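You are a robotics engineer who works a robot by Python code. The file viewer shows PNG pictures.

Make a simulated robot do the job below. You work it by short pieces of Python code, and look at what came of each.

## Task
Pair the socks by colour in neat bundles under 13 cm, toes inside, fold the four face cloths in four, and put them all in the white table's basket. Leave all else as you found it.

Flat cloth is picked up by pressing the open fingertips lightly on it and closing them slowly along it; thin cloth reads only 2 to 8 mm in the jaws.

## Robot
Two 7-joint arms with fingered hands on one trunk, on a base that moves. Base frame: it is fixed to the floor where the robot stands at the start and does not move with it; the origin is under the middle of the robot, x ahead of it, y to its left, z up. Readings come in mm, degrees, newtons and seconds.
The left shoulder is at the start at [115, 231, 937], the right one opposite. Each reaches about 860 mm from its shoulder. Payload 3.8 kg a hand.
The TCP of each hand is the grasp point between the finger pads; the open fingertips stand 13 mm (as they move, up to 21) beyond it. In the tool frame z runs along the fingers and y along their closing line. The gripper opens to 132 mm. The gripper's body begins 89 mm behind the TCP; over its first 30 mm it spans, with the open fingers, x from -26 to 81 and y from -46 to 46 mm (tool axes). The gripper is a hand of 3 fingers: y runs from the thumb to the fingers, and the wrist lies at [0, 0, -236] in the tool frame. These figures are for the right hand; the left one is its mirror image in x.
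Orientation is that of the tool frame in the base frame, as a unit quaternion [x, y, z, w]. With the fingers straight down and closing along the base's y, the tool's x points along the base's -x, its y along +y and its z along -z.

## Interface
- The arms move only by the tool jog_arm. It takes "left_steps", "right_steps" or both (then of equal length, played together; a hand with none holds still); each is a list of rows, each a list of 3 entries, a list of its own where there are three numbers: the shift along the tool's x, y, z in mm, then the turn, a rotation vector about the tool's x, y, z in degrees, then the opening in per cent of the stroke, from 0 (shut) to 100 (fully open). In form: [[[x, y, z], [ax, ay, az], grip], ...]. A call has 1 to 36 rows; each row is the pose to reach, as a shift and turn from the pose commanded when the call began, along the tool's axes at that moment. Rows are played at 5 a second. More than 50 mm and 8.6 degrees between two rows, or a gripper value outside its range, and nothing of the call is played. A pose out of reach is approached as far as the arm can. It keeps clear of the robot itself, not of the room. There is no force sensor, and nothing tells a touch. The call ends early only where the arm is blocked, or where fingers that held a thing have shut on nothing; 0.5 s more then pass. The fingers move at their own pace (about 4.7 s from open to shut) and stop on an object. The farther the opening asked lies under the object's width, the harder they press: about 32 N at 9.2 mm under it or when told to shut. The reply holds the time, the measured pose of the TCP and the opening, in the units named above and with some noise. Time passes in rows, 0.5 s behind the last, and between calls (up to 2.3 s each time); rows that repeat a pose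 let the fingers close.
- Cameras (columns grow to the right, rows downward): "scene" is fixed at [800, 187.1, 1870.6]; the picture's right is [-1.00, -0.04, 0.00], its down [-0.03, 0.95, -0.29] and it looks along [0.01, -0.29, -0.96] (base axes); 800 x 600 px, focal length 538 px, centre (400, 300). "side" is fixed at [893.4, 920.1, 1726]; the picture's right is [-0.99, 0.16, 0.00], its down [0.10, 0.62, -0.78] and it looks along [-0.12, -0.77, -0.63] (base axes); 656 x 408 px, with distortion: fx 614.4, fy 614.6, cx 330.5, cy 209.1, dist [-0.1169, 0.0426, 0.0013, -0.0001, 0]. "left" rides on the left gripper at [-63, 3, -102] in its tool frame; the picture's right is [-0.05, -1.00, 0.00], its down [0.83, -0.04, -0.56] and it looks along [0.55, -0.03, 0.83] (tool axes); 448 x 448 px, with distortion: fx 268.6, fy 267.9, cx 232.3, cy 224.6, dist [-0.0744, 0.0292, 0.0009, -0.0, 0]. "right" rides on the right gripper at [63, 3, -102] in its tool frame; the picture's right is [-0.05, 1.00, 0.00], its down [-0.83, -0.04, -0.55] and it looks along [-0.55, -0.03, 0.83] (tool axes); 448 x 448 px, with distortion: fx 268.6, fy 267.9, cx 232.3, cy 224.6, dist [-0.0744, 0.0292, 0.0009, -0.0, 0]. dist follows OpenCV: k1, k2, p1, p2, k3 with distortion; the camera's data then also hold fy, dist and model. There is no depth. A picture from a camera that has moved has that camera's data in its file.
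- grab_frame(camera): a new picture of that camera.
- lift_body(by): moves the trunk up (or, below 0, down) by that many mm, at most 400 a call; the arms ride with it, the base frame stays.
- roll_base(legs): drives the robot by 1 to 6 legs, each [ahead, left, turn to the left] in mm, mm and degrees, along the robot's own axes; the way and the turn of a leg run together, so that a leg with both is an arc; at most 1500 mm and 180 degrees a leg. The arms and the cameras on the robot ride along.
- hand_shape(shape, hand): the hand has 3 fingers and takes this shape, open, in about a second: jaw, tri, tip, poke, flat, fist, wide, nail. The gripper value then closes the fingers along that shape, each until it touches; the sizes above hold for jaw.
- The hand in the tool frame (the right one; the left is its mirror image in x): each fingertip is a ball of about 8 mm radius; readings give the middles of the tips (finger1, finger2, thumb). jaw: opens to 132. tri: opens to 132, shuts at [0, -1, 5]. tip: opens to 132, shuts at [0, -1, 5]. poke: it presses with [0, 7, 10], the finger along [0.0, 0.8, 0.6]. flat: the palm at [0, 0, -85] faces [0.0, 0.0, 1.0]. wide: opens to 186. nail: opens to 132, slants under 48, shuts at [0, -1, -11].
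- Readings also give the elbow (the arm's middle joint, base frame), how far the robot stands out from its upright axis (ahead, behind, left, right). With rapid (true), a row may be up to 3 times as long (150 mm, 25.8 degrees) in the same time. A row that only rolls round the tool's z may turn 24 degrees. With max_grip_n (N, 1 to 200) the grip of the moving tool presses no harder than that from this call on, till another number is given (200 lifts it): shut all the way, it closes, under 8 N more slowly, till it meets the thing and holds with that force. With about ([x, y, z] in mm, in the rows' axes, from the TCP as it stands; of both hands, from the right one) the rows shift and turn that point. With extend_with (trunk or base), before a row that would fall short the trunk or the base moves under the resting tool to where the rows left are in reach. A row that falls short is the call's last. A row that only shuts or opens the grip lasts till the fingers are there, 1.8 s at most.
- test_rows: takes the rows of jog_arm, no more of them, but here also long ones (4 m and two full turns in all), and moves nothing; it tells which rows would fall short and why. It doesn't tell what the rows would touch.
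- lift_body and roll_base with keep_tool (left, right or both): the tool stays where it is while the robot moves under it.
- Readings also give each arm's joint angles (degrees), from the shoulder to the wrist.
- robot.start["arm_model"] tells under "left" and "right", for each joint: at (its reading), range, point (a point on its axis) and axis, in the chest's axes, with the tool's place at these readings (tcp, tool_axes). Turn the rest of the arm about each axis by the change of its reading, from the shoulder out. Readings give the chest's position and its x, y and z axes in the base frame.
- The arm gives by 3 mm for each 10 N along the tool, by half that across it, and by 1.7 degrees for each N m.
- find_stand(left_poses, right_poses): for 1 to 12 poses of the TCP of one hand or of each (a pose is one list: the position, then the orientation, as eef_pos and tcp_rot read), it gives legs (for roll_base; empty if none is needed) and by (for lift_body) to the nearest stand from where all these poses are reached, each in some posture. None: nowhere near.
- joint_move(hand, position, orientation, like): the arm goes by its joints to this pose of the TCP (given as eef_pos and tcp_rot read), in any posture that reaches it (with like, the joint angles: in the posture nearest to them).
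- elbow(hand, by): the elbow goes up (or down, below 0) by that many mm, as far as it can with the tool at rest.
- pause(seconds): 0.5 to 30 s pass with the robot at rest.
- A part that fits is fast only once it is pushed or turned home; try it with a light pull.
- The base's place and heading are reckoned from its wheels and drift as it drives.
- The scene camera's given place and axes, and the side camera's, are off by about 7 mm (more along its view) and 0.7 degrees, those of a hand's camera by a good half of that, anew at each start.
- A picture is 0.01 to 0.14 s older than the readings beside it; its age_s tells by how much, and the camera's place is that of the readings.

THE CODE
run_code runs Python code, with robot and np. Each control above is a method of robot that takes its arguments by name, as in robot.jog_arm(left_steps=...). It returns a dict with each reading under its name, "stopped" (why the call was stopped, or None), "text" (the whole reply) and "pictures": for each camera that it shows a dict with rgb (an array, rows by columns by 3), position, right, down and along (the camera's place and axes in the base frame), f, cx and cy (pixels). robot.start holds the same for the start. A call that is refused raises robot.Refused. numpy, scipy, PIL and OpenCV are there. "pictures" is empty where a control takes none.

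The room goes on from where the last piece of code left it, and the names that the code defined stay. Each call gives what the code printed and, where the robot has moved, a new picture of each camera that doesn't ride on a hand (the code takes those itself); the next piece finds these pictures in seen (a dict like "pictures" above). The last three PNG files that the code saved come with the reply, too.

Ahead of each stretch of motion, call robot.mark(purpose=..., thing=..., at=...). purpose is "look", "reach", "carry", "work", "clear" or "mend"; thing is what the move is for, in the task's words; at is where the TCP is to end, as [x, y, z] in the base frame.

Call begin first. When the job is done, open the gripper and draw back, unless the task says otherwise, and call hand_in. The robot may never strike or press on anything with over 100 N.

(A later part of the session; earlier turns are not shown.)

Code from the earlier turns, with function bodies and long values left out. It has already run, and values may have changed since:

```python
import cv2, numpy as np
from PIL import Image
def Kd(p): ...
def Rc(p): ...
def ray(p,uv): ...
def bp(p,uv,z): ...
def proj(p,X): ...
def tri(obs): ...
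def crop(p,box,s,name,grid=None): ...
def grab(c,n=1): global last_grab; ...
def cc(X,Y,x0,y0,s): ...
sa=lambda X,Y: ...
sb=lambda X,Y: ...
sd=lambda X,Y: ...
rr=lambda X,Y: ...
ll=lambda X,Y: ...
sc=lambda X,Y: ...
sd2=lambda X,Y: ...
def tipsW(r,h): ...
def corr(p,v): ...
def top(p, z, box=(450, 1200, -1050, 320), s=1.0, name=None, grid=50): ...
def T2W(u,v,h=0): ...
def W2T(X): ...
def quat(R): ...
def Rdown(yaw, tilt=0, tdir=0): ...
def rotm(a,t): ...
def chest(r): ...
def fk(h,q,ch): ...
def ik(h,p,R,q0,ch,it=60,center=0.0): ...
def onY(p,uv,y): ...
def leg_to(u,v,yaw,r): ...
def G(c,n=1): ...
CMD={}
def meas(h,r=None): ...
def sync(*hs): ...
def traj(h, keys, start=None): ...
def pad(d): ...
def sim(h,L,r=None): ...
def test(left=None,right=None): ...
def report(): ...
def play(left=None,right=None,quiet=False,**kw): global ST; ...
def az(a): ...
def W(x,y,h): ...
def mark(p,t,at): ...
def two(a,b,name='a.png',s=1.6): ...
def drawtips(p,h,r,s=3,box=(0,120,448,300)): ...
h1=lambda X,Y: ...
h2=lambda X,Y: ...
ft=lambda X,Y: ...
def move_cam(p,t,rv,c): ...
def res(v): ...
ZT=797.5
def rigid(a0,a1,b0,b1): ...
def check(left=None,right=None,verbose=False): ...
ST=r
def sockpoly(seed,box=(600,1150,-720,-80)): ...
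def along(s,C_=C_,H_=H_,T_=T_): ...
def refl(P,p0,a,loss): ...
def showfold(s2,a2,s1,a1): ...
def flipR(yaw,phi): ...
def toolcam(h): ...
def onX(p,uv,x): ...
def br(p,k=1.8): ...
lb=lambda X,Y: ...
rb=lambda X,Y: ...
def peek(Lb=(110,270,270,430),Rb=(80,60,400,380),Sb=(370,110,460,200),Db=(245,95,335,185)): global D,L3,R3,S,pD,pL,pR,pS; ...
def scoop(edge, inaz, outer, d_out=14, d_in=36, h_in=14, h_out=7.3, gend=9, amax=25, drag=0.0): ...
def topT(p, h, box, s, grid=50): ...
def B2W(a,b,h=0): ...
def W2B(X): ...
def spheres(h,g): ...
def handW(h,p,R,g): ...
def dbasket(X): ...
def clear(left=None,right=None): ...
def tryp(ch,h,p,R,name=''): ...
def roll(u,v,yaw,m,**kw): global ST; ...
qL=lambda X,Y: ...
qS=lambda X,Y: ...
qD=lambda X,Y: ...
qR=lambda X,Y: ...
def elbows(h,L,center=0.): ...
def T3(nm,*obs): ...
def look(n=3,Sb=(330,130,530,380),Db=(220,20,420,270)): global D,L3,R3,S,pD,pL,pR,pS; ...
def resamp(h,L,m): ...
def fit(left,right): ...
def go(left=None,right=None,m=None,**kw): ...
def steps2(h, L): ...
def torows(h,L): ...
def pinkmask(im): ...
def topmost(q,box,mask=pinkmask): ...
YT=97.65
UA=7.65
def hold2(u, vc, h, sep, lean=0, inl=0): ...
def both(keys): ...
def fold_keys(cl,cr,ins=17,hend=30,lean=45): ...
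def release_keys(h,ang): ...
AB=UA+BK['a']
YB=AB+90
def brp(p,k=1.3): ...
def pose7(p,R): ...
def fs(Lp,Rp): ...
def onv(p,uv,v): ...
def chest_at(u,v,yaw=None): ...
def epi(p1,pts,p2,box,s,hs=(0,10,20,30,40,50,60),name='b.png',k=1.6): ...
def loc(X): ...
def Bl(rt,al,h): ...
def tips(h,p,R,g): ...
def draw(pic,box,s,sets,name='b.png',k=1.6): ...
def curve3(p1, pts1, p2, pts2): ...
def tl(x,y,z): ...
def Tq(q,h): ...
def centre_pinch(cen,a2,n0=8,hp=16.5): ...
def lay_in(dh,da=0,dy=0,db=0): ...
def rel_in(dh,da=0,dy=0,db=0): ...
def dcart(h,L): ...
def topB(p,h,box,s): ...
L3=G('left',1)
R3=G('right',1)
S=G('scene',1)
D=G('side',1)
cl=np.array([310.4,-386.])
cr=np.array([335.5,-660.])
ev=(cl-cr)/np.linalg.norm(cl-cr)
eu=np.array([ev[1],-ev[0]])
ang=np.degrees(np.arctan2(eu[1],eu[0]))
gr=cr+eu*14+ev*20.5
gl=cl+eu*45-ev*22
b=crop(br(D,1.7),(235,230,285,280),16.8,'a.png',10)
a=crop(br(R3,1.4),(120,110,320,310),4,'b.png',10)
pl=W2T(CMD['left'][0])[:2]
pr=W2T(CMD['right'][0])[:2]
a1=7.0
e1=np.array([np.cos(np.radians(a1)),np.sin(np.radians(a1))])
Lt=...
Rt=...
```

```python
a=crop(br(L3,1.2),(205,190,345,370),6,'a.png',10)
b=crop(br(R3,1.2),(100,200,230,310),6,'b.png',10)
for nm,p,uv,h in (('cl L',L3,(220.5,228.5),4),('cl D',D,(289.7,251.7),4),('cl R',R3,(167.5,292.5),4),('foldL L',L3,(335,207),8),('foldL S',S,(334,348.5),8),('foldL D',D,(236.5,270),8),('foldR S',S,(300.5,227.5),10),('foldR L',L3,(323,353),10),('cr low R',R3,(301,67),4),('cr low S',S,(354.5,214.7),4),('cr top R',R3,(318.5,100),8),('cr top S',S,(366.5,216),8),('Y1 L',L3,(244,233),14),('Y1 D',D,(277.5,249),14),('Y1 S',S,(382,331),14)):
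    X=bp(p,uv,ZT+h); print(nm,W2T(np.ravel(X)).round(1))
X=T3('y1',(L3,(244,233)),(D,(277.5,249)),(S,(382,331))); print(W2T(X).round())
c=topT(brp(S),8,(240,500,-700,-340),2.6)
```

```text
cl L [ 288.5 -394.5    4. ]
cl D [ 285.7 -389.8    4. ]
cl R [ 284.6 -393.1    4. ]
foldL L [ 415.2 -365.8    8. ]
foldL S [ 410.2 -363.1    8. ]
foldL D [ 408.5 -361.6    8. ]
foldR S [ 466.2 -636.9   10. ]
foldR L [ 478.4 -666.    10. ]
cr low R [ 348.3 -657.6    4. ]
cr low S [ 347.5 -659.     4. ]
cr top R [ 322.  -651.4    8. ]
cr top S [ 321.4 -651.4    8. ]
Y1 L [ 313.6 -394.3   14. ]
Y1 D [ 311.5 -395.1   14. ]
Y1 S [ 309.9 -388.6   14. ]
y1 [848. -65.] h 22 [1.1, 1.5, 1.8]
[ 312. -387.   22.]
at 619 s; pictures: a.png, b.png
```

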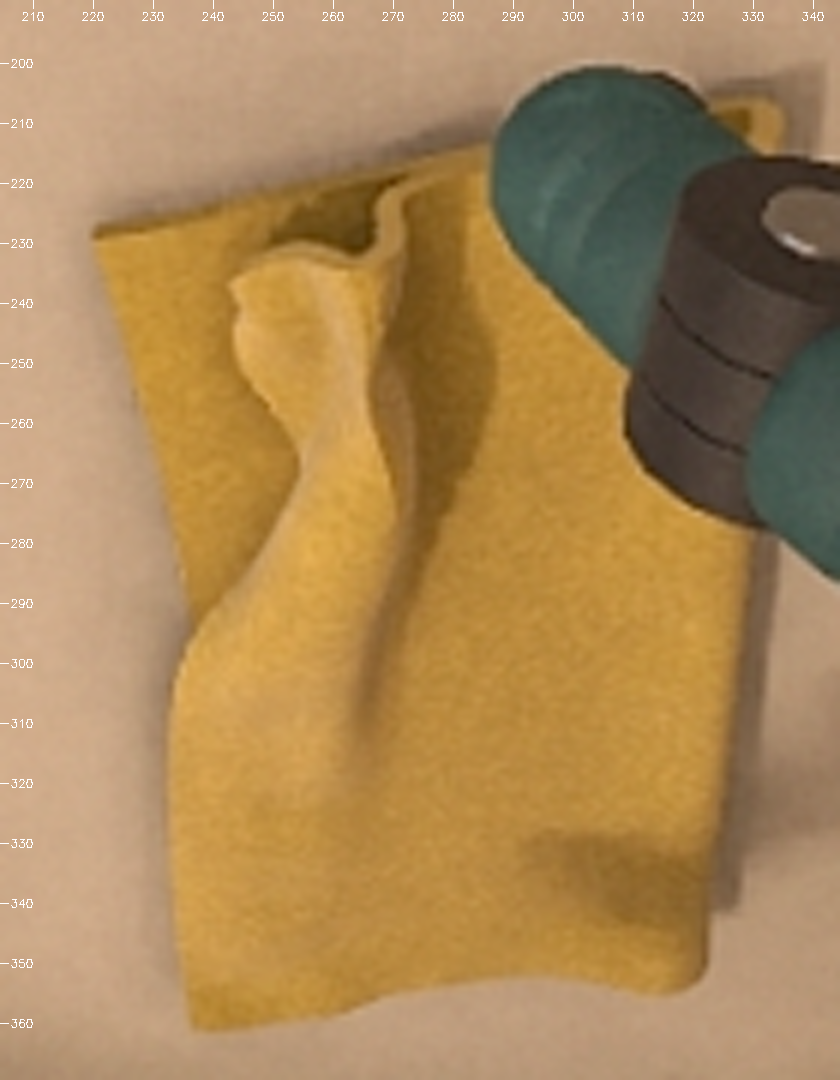

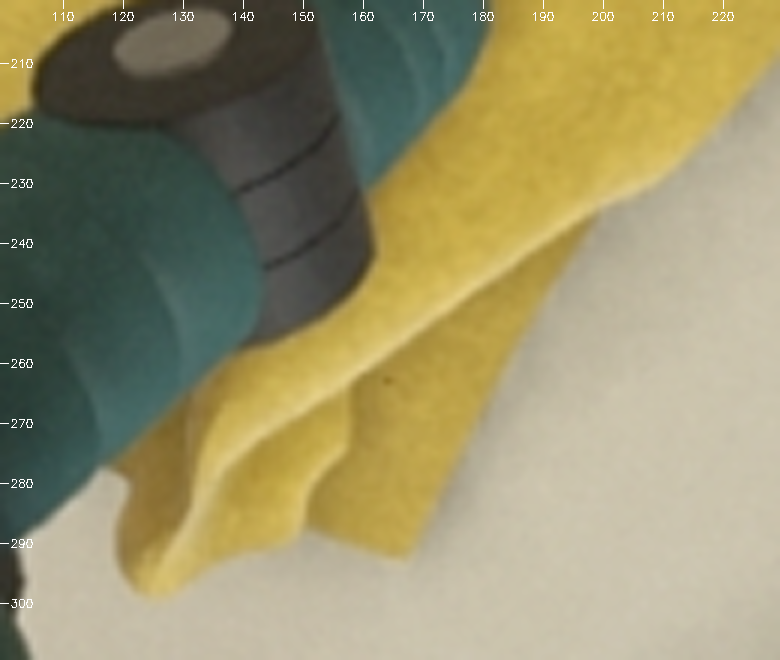

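```python
cen=np.array([375.,-513.]); a2=10.5
Rt=centre_pinch(cen,a2,6,hp=16.5)
go(None,Rt,('reach','yellow face cloth, middle'))
look(3,Sb=(270,170,430,370),Db=(170,150,310,290))
```

```text
resampled 25 -> 28
clear {'basket': (384.1, 0, 'right'), 'table': (3.5, 11, 'right'), 'knuckle': (21.5, 11, 'right'), 'wall': (158.6, 27, 'right'), 'hands': (148.3, 7)}
left T [ 284.2 -289.6  150.4] W [807.7  28.6 947.9] err [-0.9  0.3  0.4] rot 0.2 w 38.8 tips [[-11.2, 28.2, 5.3], [11.9, 28.2, 5.2], [-0.1, -28.3, 3.4]] q [134.  81. -95. 119. -76.  79.  64.] elb [591.2, 251.9, 1214.1]
right T [ 375.7 -513.    18.2] W [ 928.1 -180.6  815.7] err [0.6 0.1 1.7] rot 0.0 w 14.4 tips [[11.5, 10.6, 3.4], [-12.6, 13.2, 2.9], [0.1, -8.9, 1.8]] q [113.  36. -82.  77. -87.  82. -35.] elb [814.0, -454.2, 1091.1]
t 625.6 chest [412.4, -237.8, 1081.8]
at 627 s; pictures: scene, side, a.png, b.png
```

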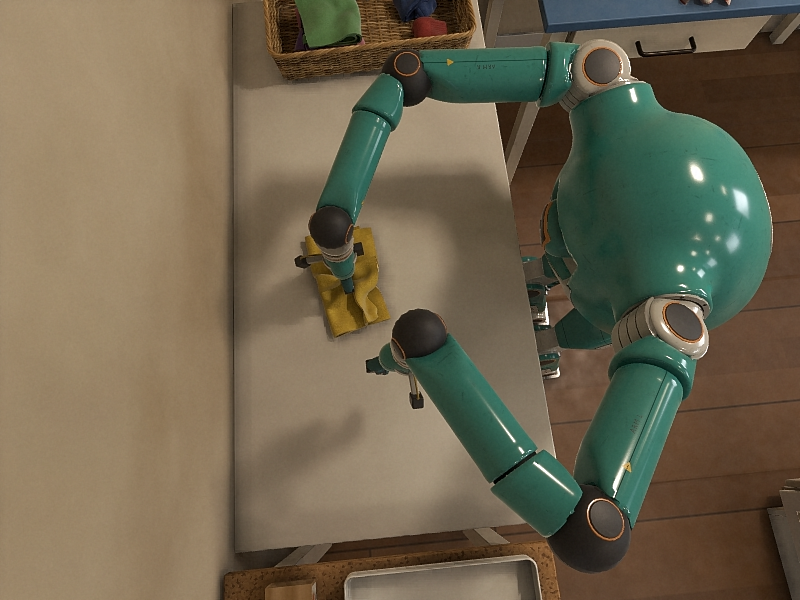

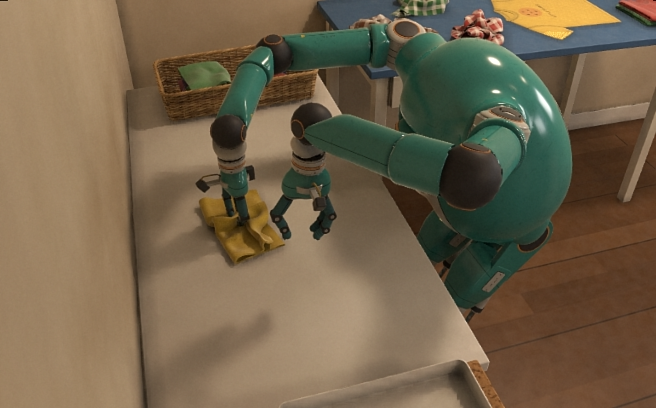

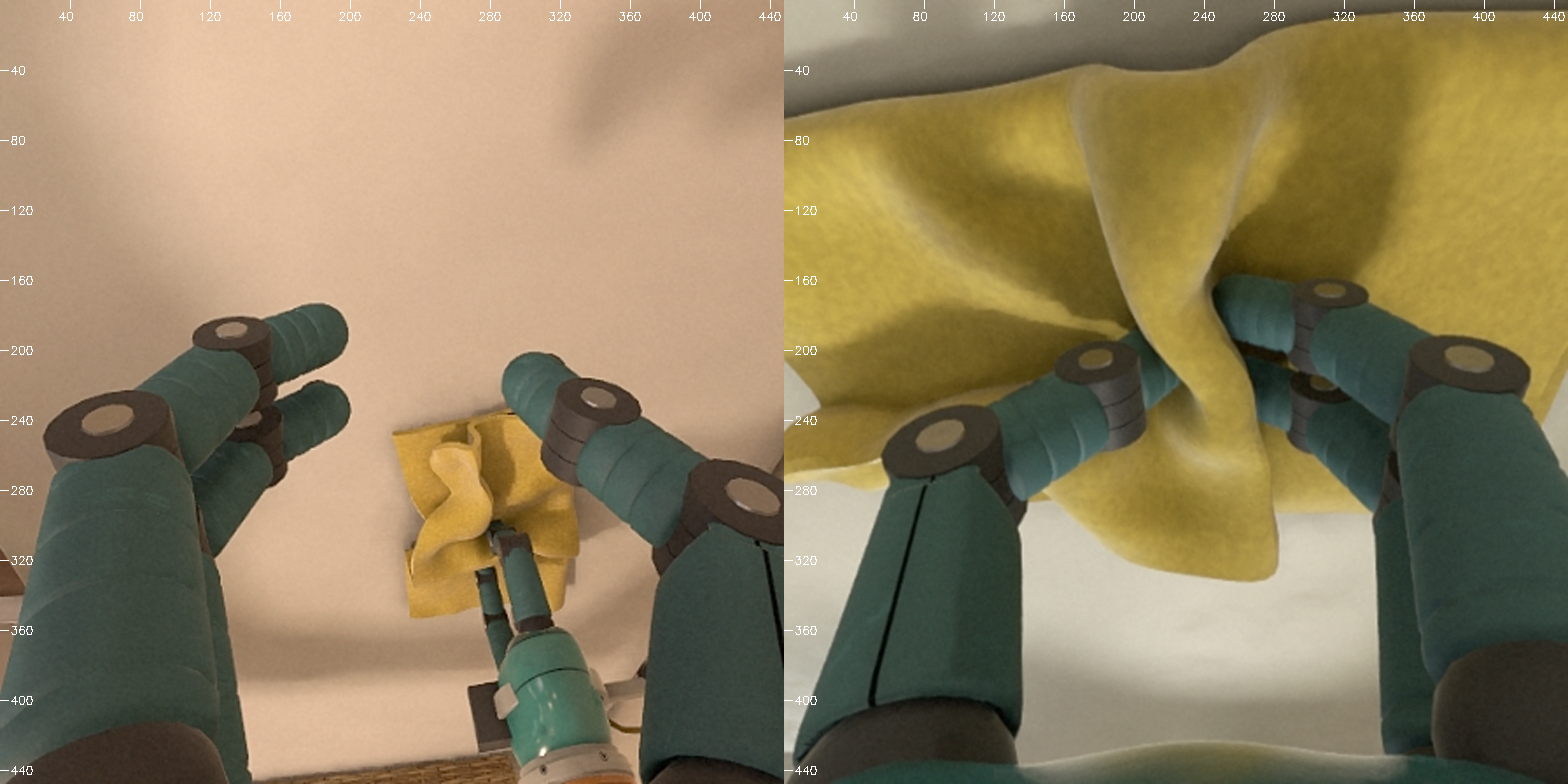

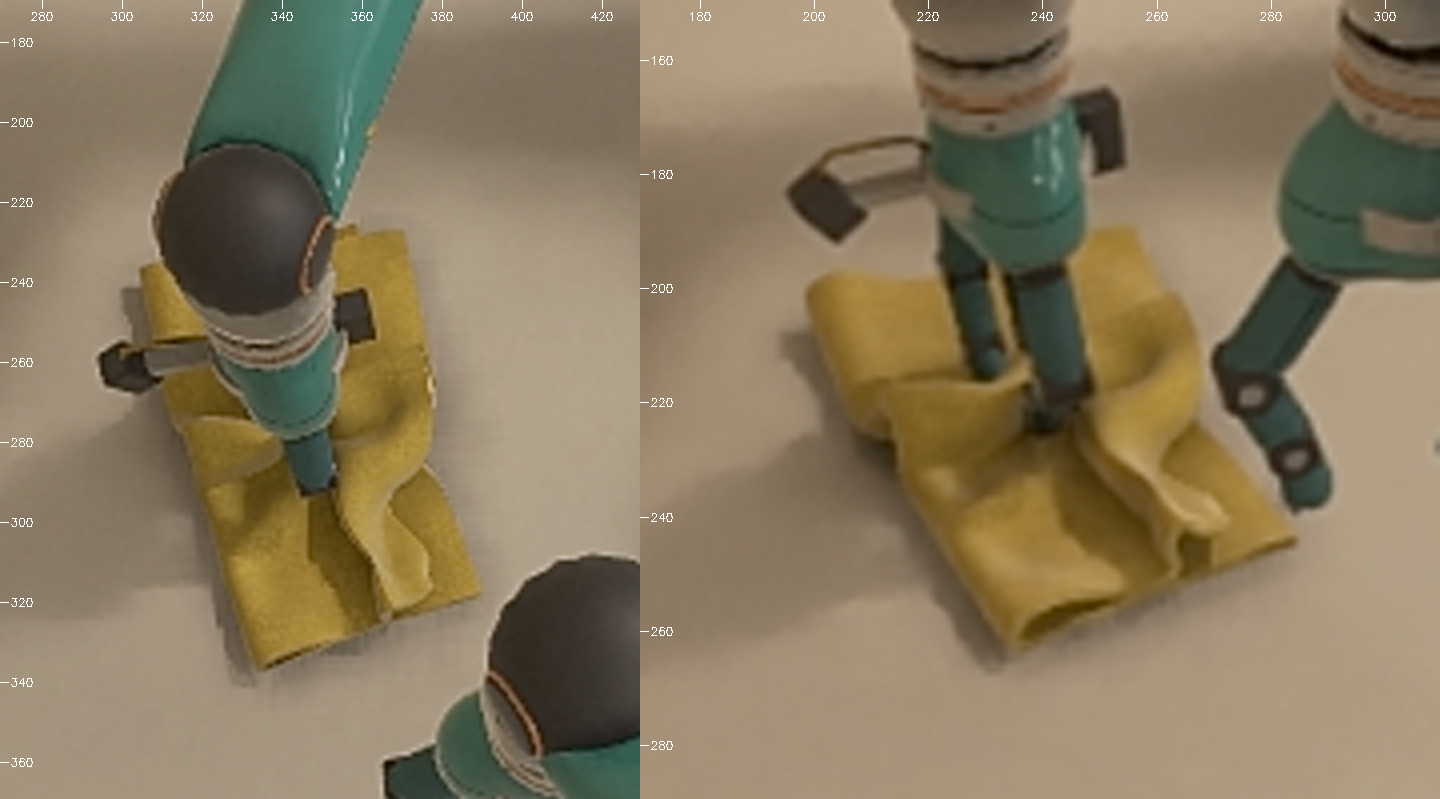

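```python
R=CMD['right'][1]
Rt=traj('right',[(7,Tq(cen,178),R,0)])
go(None,Rt,('work','yellow face cloth, second fold'))
look(3,Sb=(270,170,430,370),Db=(170,130,310,290))
```

```text
clear {'basket': (453.9, 1, 'right'), 'table': (20.2, 0, 'right'), 'knuckle': (38.2, 0, 'right'), 'wall': (158.6, 6, 'right'), 'hands': (145.7, 5)}
left T [ 284.4 -289.6  150.2] W [807.9  28.6 947.7] err [-0.7  0.3  0.2] rot 0.2 w 38.8 tips [[-11.2, 28.2, 5.3], [11.9, 28.2, 5.2], [-0.1, -28.3, 3.4]] q [134.  81. -95. 119. -76.  80.  64.] elb [591.0, 253.1, 1210.9]
right T [ 375.7 -512.9  178.7] W [ 928.1 -180.5  976.2] err [0.6 0.2 0.7] rot 0.3 w 14.4 tips [[11.5, 10.6, 3.4], [-12.6, 13.2, 2.9], [0.1, -8.9, 1.8]] q [128.  38. -77.  72. -76.  96. -37.] elb [803.1, -448.9, 1173.9]
t 631.6 chest [413.4, -237.9, 1078.6]
at 633 s; pictures: scene, side, a.png, b.png
```

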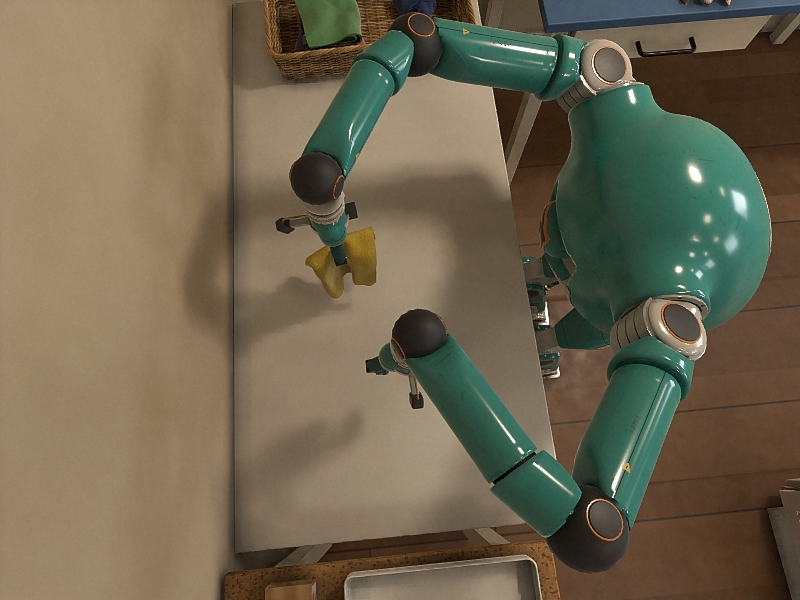

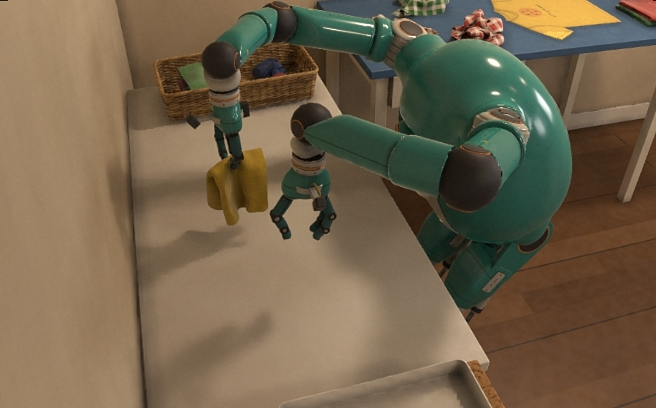

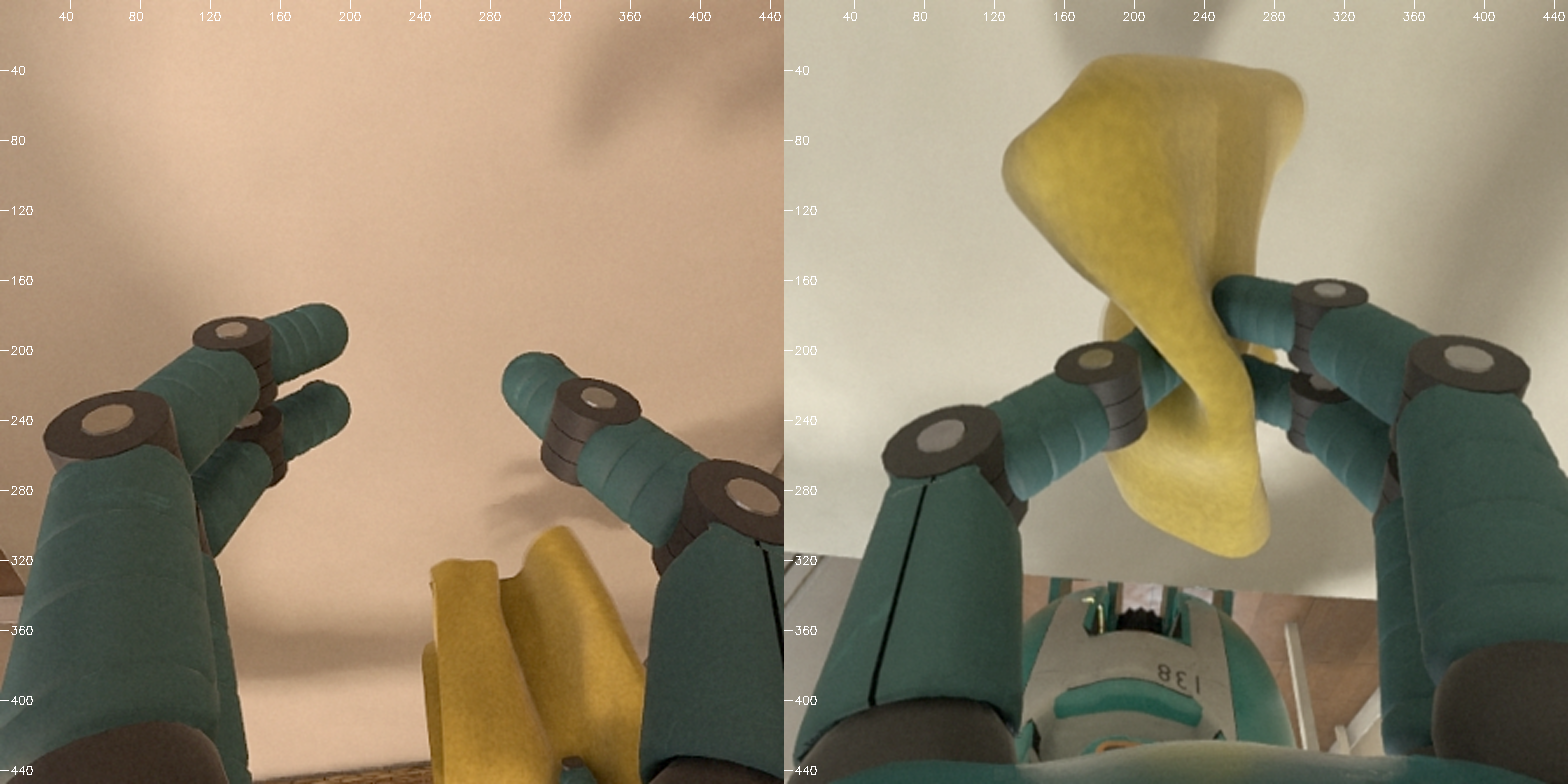

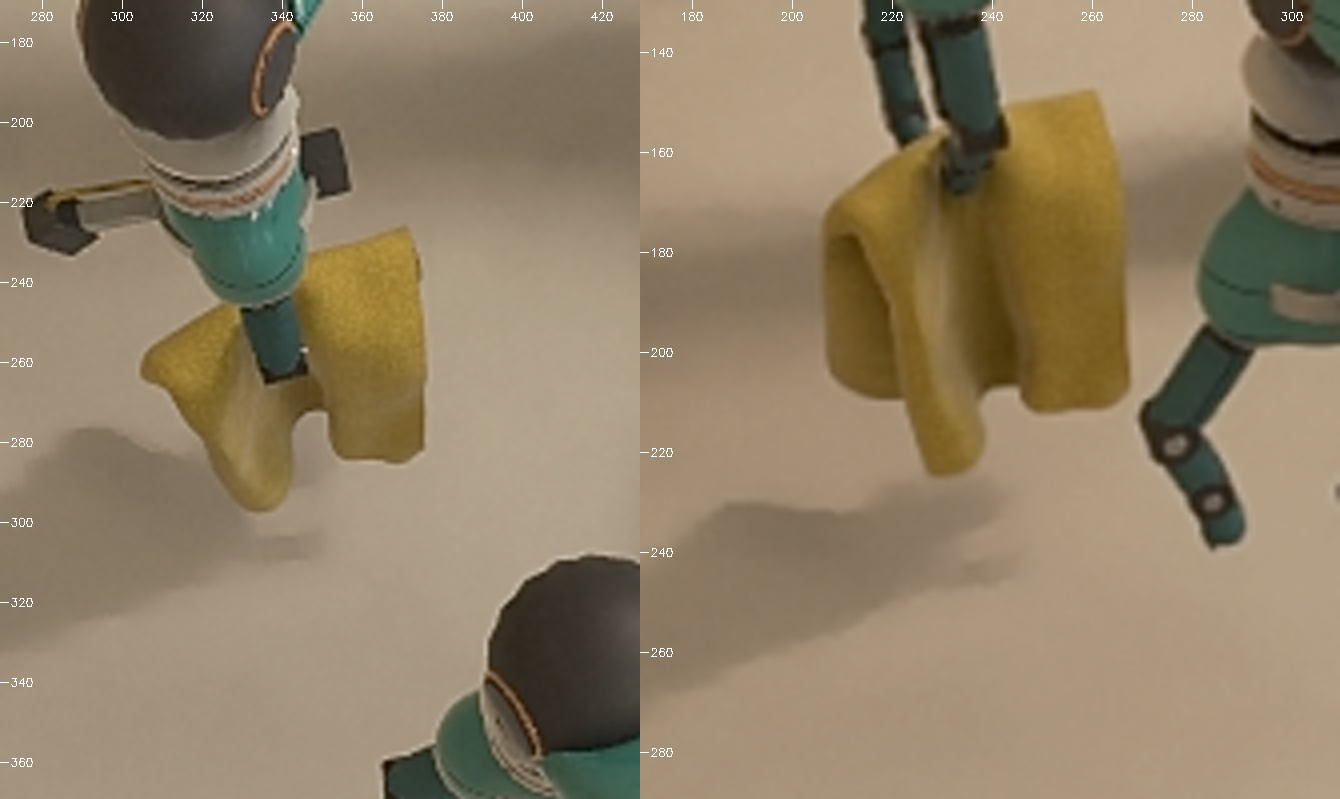

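```python
L3=G('left',3);R3=G('right',3);S=G('scene',4);D=G('side',4)
a=crop(br(L3,1.3),(225,285,385,448),5,'a.png',10); b=crop(br(D,1.6),(195,135,285,235),8.15,'a.png',10); Image.fromarray(np.hstack([a,b[:815]])).save('a.png')
a=crop(br(S,1.6),(290,210,390,310),8,'b.png',10); b=crop(br(R3,1.3),(110,20,320,330),800/310,'b.png',20); Image.fromarray(np.hstack([a[:799],b[:799]])).save('b.png')
c=crop(br(D,1.7),(150,35,330,125),8,'c.png',10)
```

```text
at 633 s; pictures: a.png, b.png, c.png
```

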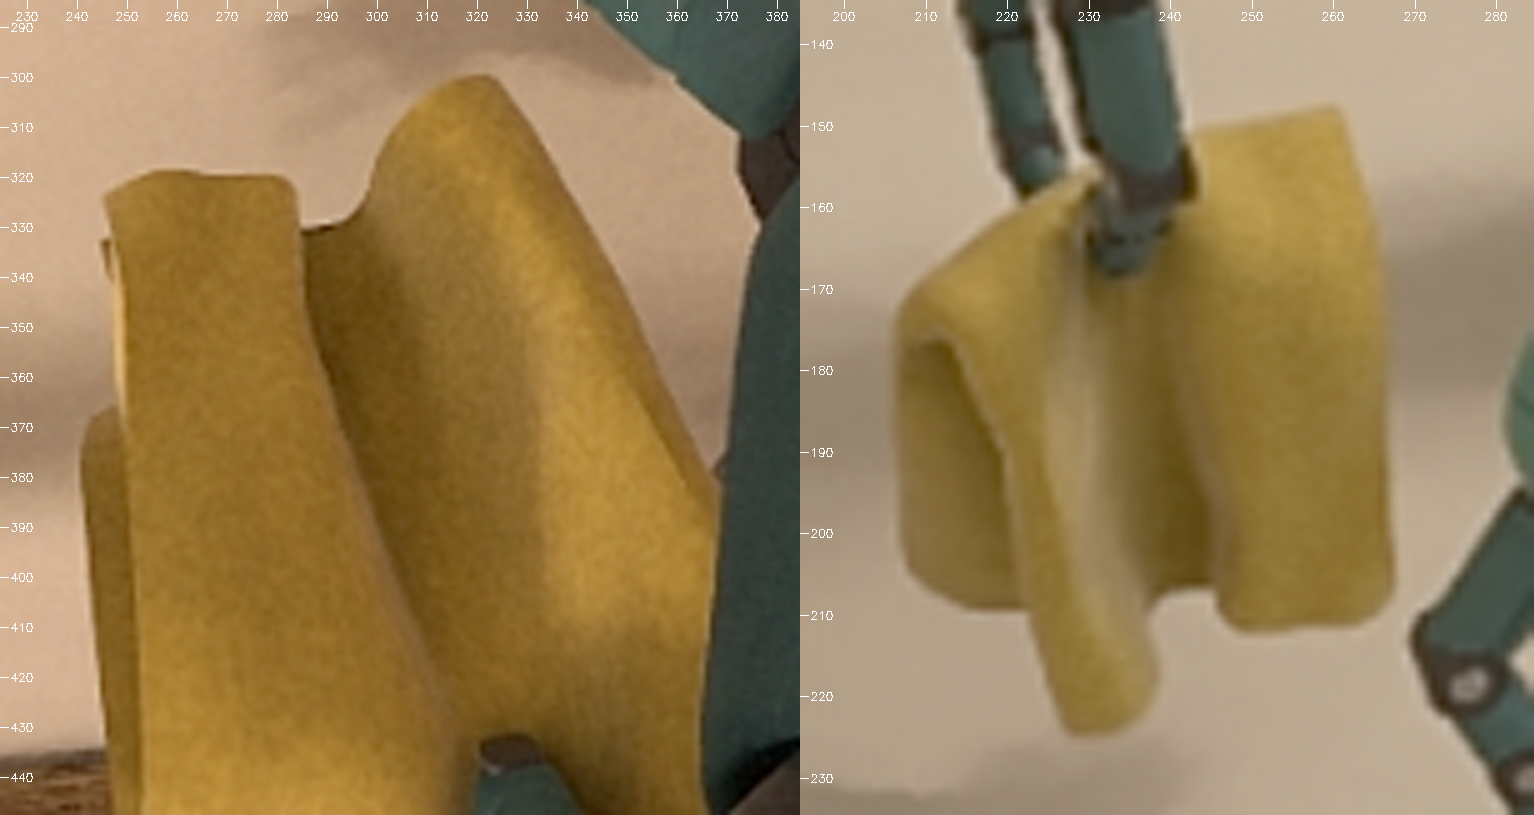

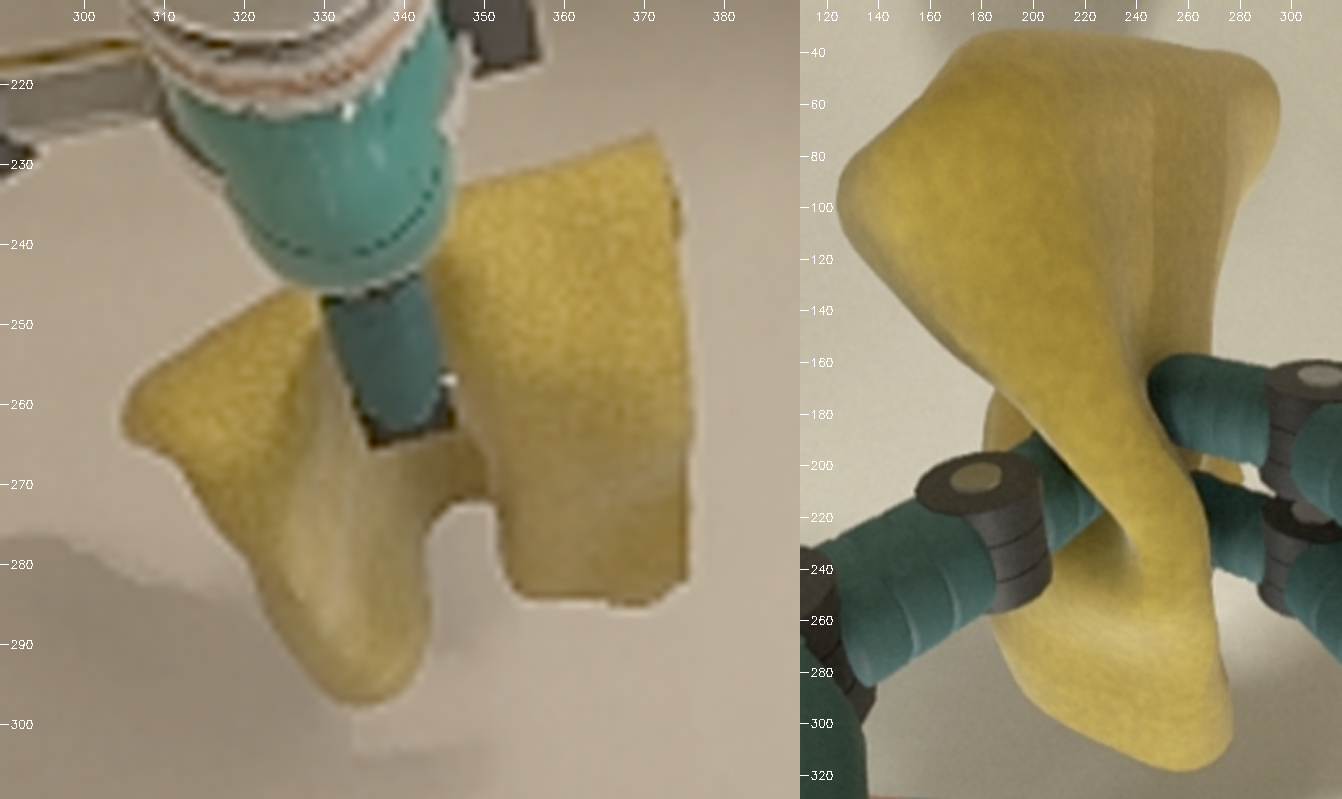

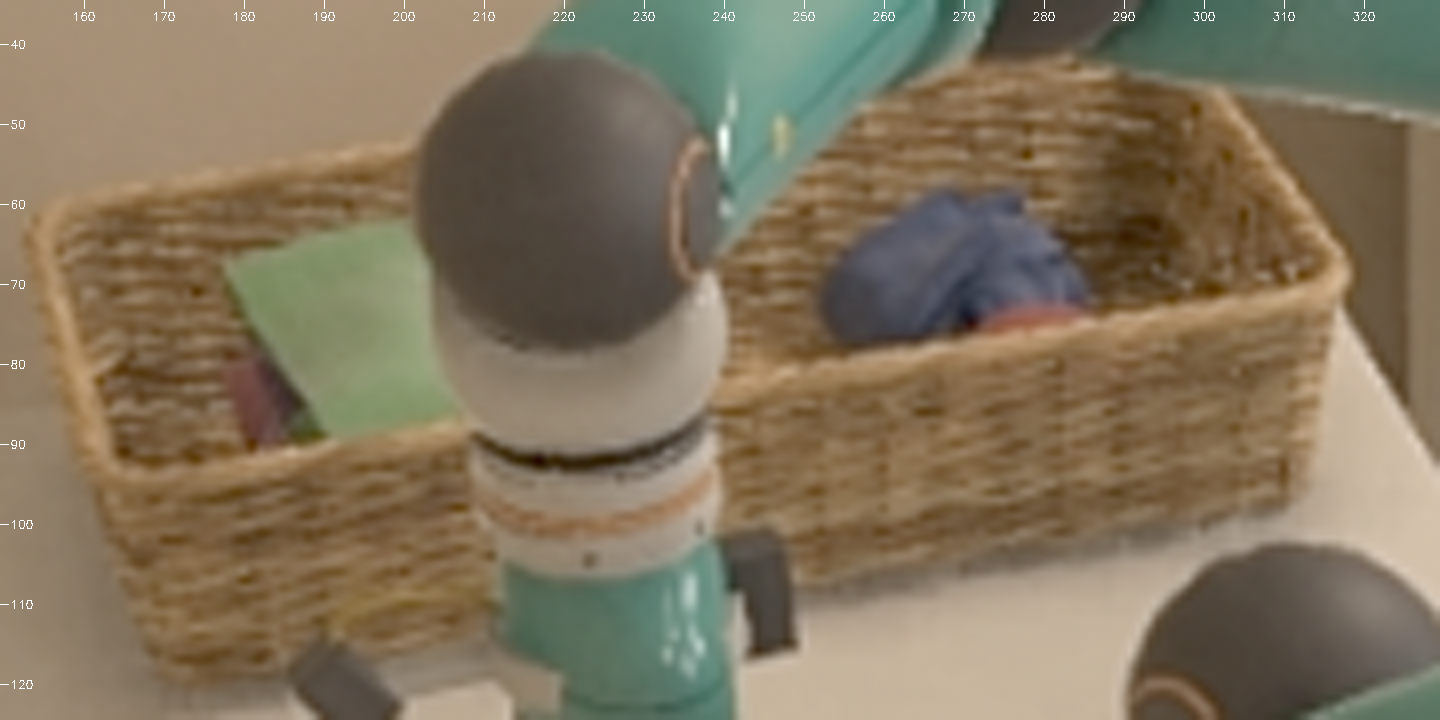

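```python
p0=CMD['right'][0]
X=T3('far th',(L3,(320,300)),(D,(230,225)),(S,(334,297))); print(W2T(X).round())
X=T3('near th',(L3,(247,322)),(D,(266.5,207)),(S,(375,283))); print(W2T(X).round())
Rt=traj('right',[(4,T2W(360,-590,248),Rdown(172,4,AB),0),(7,T2W(300,-880,272),Rdown(132,22,AB),0),(8,B2W(-28,19,256),Rdown(YB+8,32,AB),0)])
go(None,Rt,('carry','yellow face cloth'))
look(3,Sb=(255,0,485,130),Db=(150,20,330,130))
```

```text
far th [ 945. -122.] h 56 [2.7, 2.9, 1.8]
[ 400. -457.   56.]
near th [ 863. -150.] h 71 [0.4, 0.9, 0.6]
[ 315. -474.   71.]
clear {'basket': (145.8, 15, 'right'), 'table': (134.1, 0, 'left'), 'knuckle': (150.7, 0, 'left'), 'wall': (162.3, 0, 'right'), 'hands': (157.0, 0)}
left T [ 284.4 -289.6  150.2] W [807.9  28.6 947.7] err [-0.7  0.3  0.2] rot 0.2 w 38.8 tips [[-11.2, 28.2, 5.3], [11.9, 28.2, 5.2], [-0.1, -28.3, 3.4]] q [134.  81. -95. 119. -76.  80.  64.] elb [591.1, 252.1, 1212.0]
right T [  247.5 -1131.9   256.4] W [ 883.5 -811.1 1053.9] err [ 1.4 -0.6  0.4] rot 0.4 w 10.8 tips [[12.9, 9.0, 2.8], [-12.5, 10.1, 2.7], [0.7, -8.1, 0.8]] q [125. 129. -86.  88. -70.  76. -23.] elb [480.8, -777.9, 1162.9]
t 637.2 chest [413.1, -237.7, 1079.4]
at 638 s; pictures: scene, side, a.png
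```

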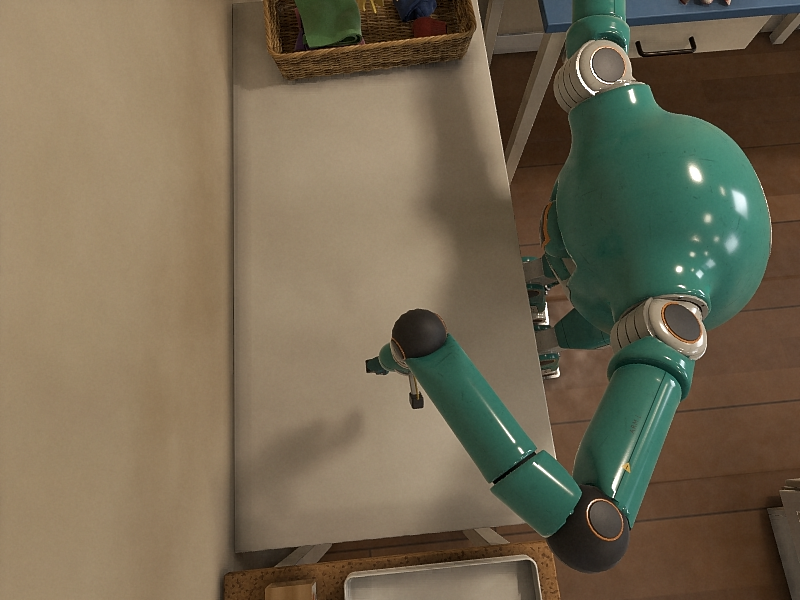

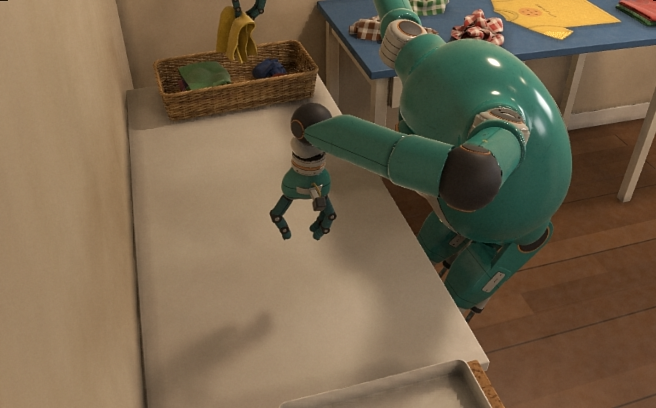

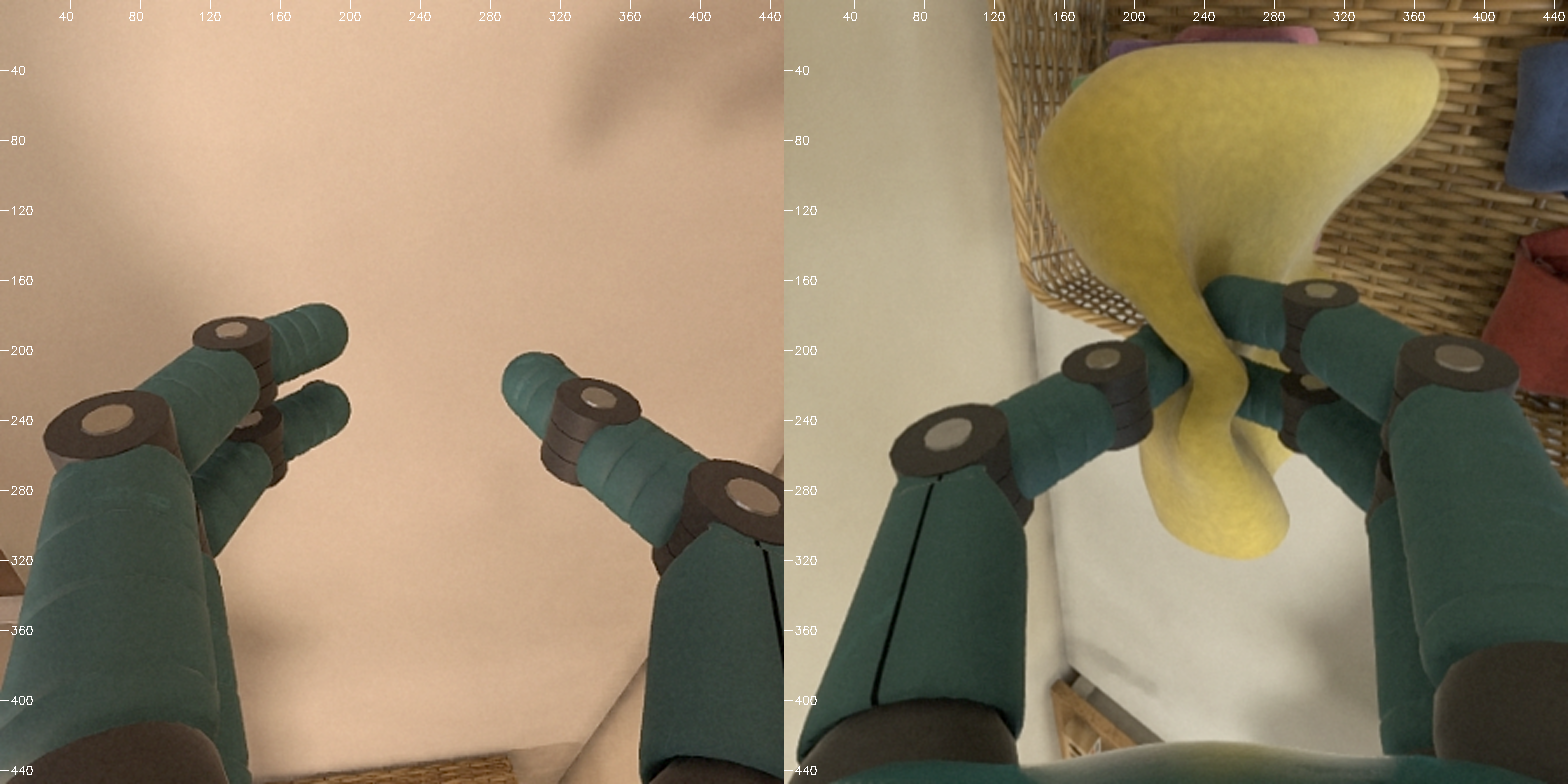

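```python
L3=G('left',3);R3=G('right',3);S=G('scene',4);D=G('side',4)
a=crop(br(D,1.7),(170,0,300,100),10,'a.png',10)
b=crop(br(S,1.7),(280,0,460,70),8,'b.png',10)
c=crop(br(R3,1.3),(120,0,448,340),3,'c.png',20)
print(ST['right_width'])
```

```text
10.8
at 638 s; pictures: a.png, b.png, c.png
```

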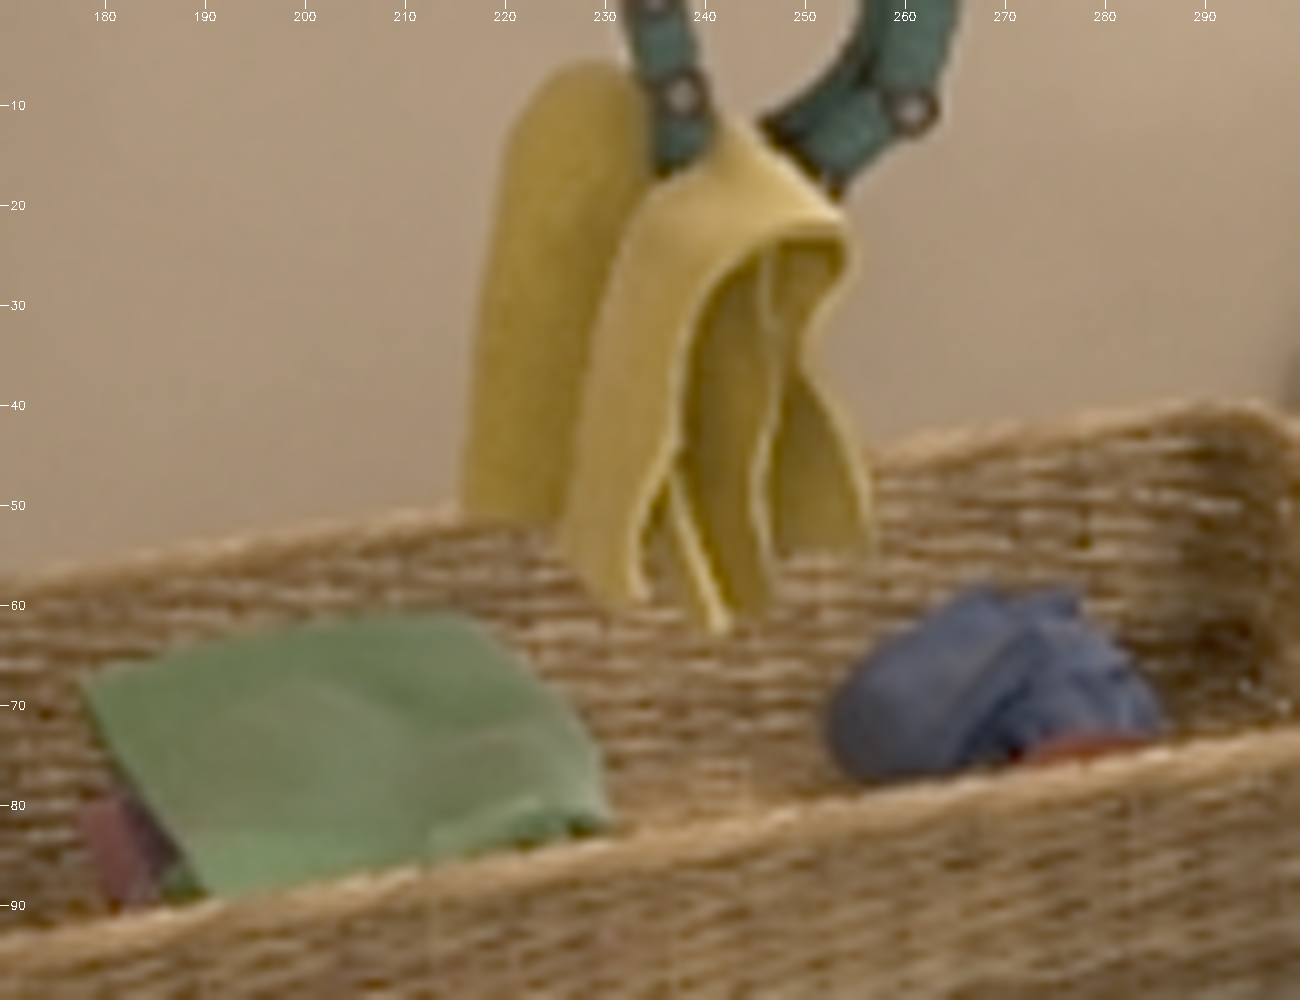

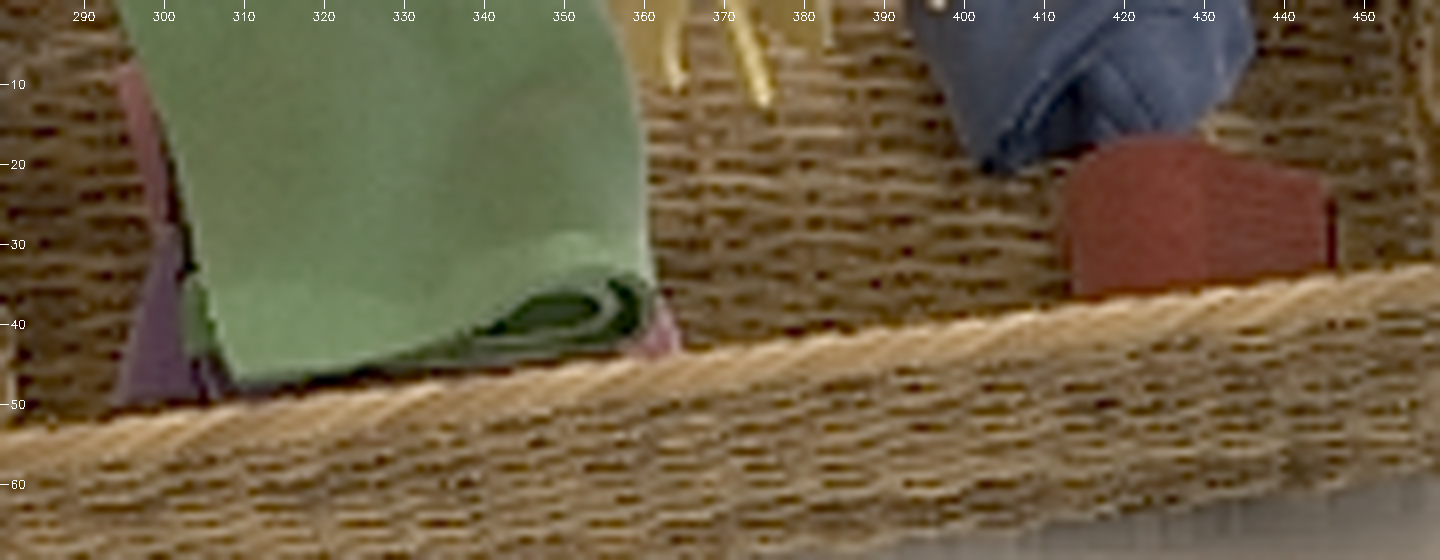

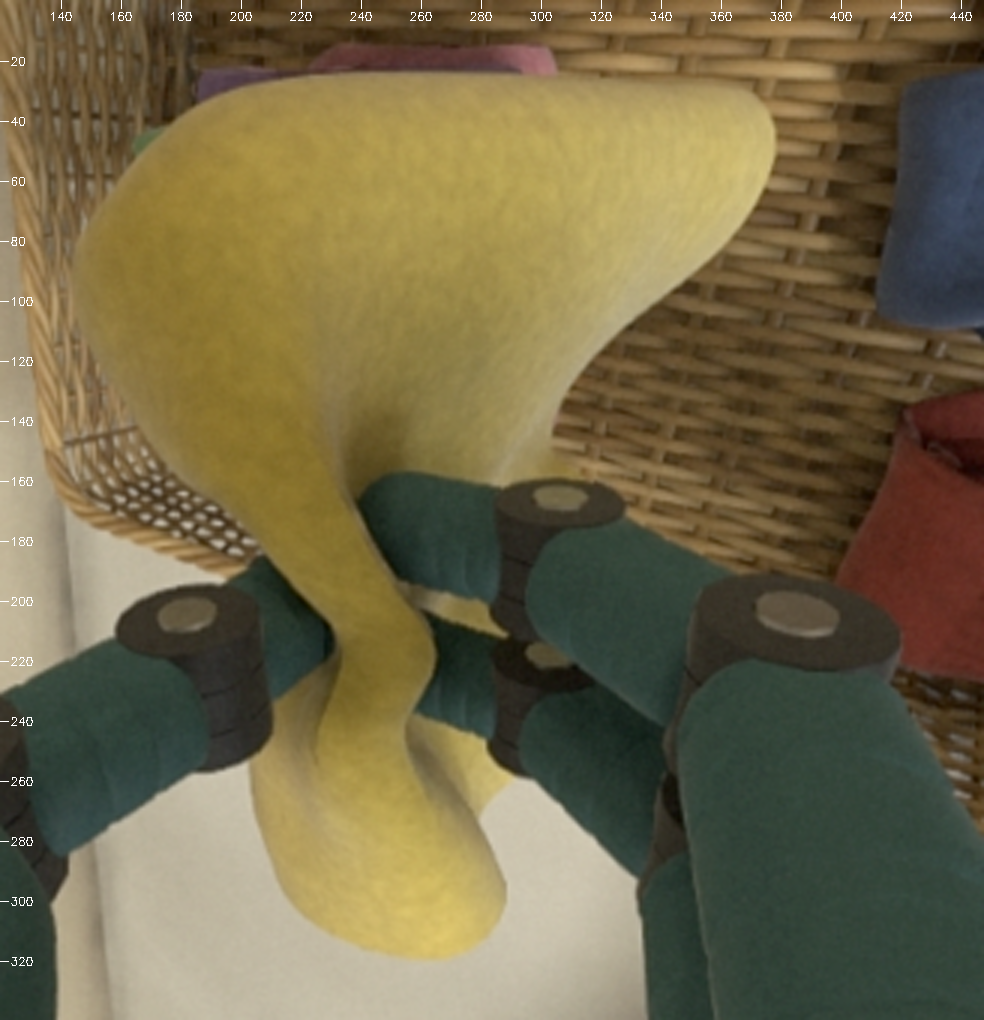

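```python
for nm,o in (('l1',[(D,(234,59.5)),(S,(364.3,10.5))]),('l2',[(D,(242,62.5)),(S,(375.3,12.7))]),('l4',[(D,(256.5,54)),(S,(383,5.5))]),('green near-left',[(D,(230.5,81)),(S,(361,36))]),('green far-left',[(D,(191,89)),(S,(309,47))])):
    X=T3(nm,*o); print('   B',W2B(X).round())
def atb(p,uv,b):
    o=np.array(p['position']); d=np.ravel(ray(p,uv)); A=W2B(o); Bq=W2B(o+d*100); t=(b-A[1])/(Bq[1]-A[1]); return (A+(Bq-A)*t).round()
for b in (-60,-40,-20,0): print(b,'top right',atb(D,(216,51),b),'blue',atb(D,(252,72),b),'green',atb(D,(217,61.5),b))
for b in (20,40,60): print(b,'fold l1',atb(D,(226,55),b),'l4',atb(D,(256.5,54),b))
for nm,uv,h in (('pink',(304,20),15),('blue1',(422,28),25),('blue2',(412,100),25),('red1',(421,135),35),('red2',(399,192),35)):
    print(nm,W2B(np.ravel(bp(R3,uv,ZT+h))).round())
print(W2B(np.array(ST['right_eef_pos'])))
```

```text
l1 [ 911. -739.] h 155 [0.7, 0.7]
   B [ 13.  84. 155.]
l2 [ 888. -751.] h 139 [0.6, 0.6]
   B [-11.  76. 139.]
l4 [ 857. -730.] h 175 [13.0, 13.0]
   B [-38. 102. 175.]
green near-left [ 924. -733.] h 90 [1.7, 1.7]
   B [27. 88. 90.]
green far-left [1039. -696.] h 93 [1.4, 1.4]
   B [146. 105.  93.]
-60 top right [ 41. -60. 124.] blue [-66. -60.  35.] green [ 42. -60.  89.]
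-40 top right [ 44. -40. 133.] blue [-62. -40.  45.] green [ 45. -40.  98.]
-20 top right [ 47. -20. 142.] blue [-58. -20.  55.] green [ 47. -20. 108.]
0 top right [ 50.   0. 151.] blue [-54.   0.  65.] green [ 50.   0. 117.]
20 fold l1 [ 24.  20. 143.] l4 [-68.  20. 132.]
40 fold l1 [ 27.  40. 152.] l4 [-64.  40. 141.]
60 fold l1 [ 30.  60. 161.] l4 [-60.  60. 151.]
pink [ 47. -74.  15.]
blue1 [-65. -72.  25.]
blue2 [-80. -16.  25.]
red1 [-99.  11.  35.]
red2 [-103.   71.   35.]
[-26.7  18.2 256.4]
at 638 s; pictures: none, as the robot has not moved
```

```python
Rt=traj('right',[(4,B2W(-39,17,194),Rdown(YB-1,38,AB),0),(4,B2W(-14,16,142),Rdown(YB-6,43,AB),0),(2,B2W(-12,16,121),Rdown(YB-6,45,AB),0)])
go(None,Rt,('carry','yellow face cloth'))
L3=G('left',2);R3=G('right',3);S=G('scene',4);D=G('side',4)
a=crop(br(D,1.7),(170,10,300,110),10,'a.png',10)
b=crop(br(S,1.7),(280,0,460,70),8,'b.png',10)
c=crop(br(R3,1.4),(40,0,448,340),3,'c.png',20)
```

```text
clear {'basket': (75.3, 9, 'right'), 'table': (101.5, 9, 'right'), 'knuckle': (103.0, 9, 'right'), 'wall': (274.5, 9, 'left'), 'hands': (739.6, 0)}
left T [ 284.3 -289.6  150.4] W [807.8  28.6 947.9] err [-0.8  0.3  0.4] rot 0.2 w 38.8 tips [[-11.2, 28.2, 5.3], [11.9, 28.2, 5.2], [-0.1, -28.3, 3.4]] q [134.  81. -95. 119. -76.  80.  64.] elb [591.1, 252.1, 1212.0]
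right T [  263.6 -1133.4   121.4] W [ 899.6 -810.4  918.9] err [1.2 0.3 0.4] rot 0.2 w 10.6 tips [[12.9, 9.0, 2.8], [-12.5, 10.1, 2.7], [0.7, -8.1, 0.8]] q [ 130.  136. -116.   98.  -66.   38.  -20.] elb [445.0, -781.0, 1129.8]
t 640.9 chest [413.0, -237.6, 1079.6]
at 641 s; pictures: scene, side, a.png, b.png, c.png
```

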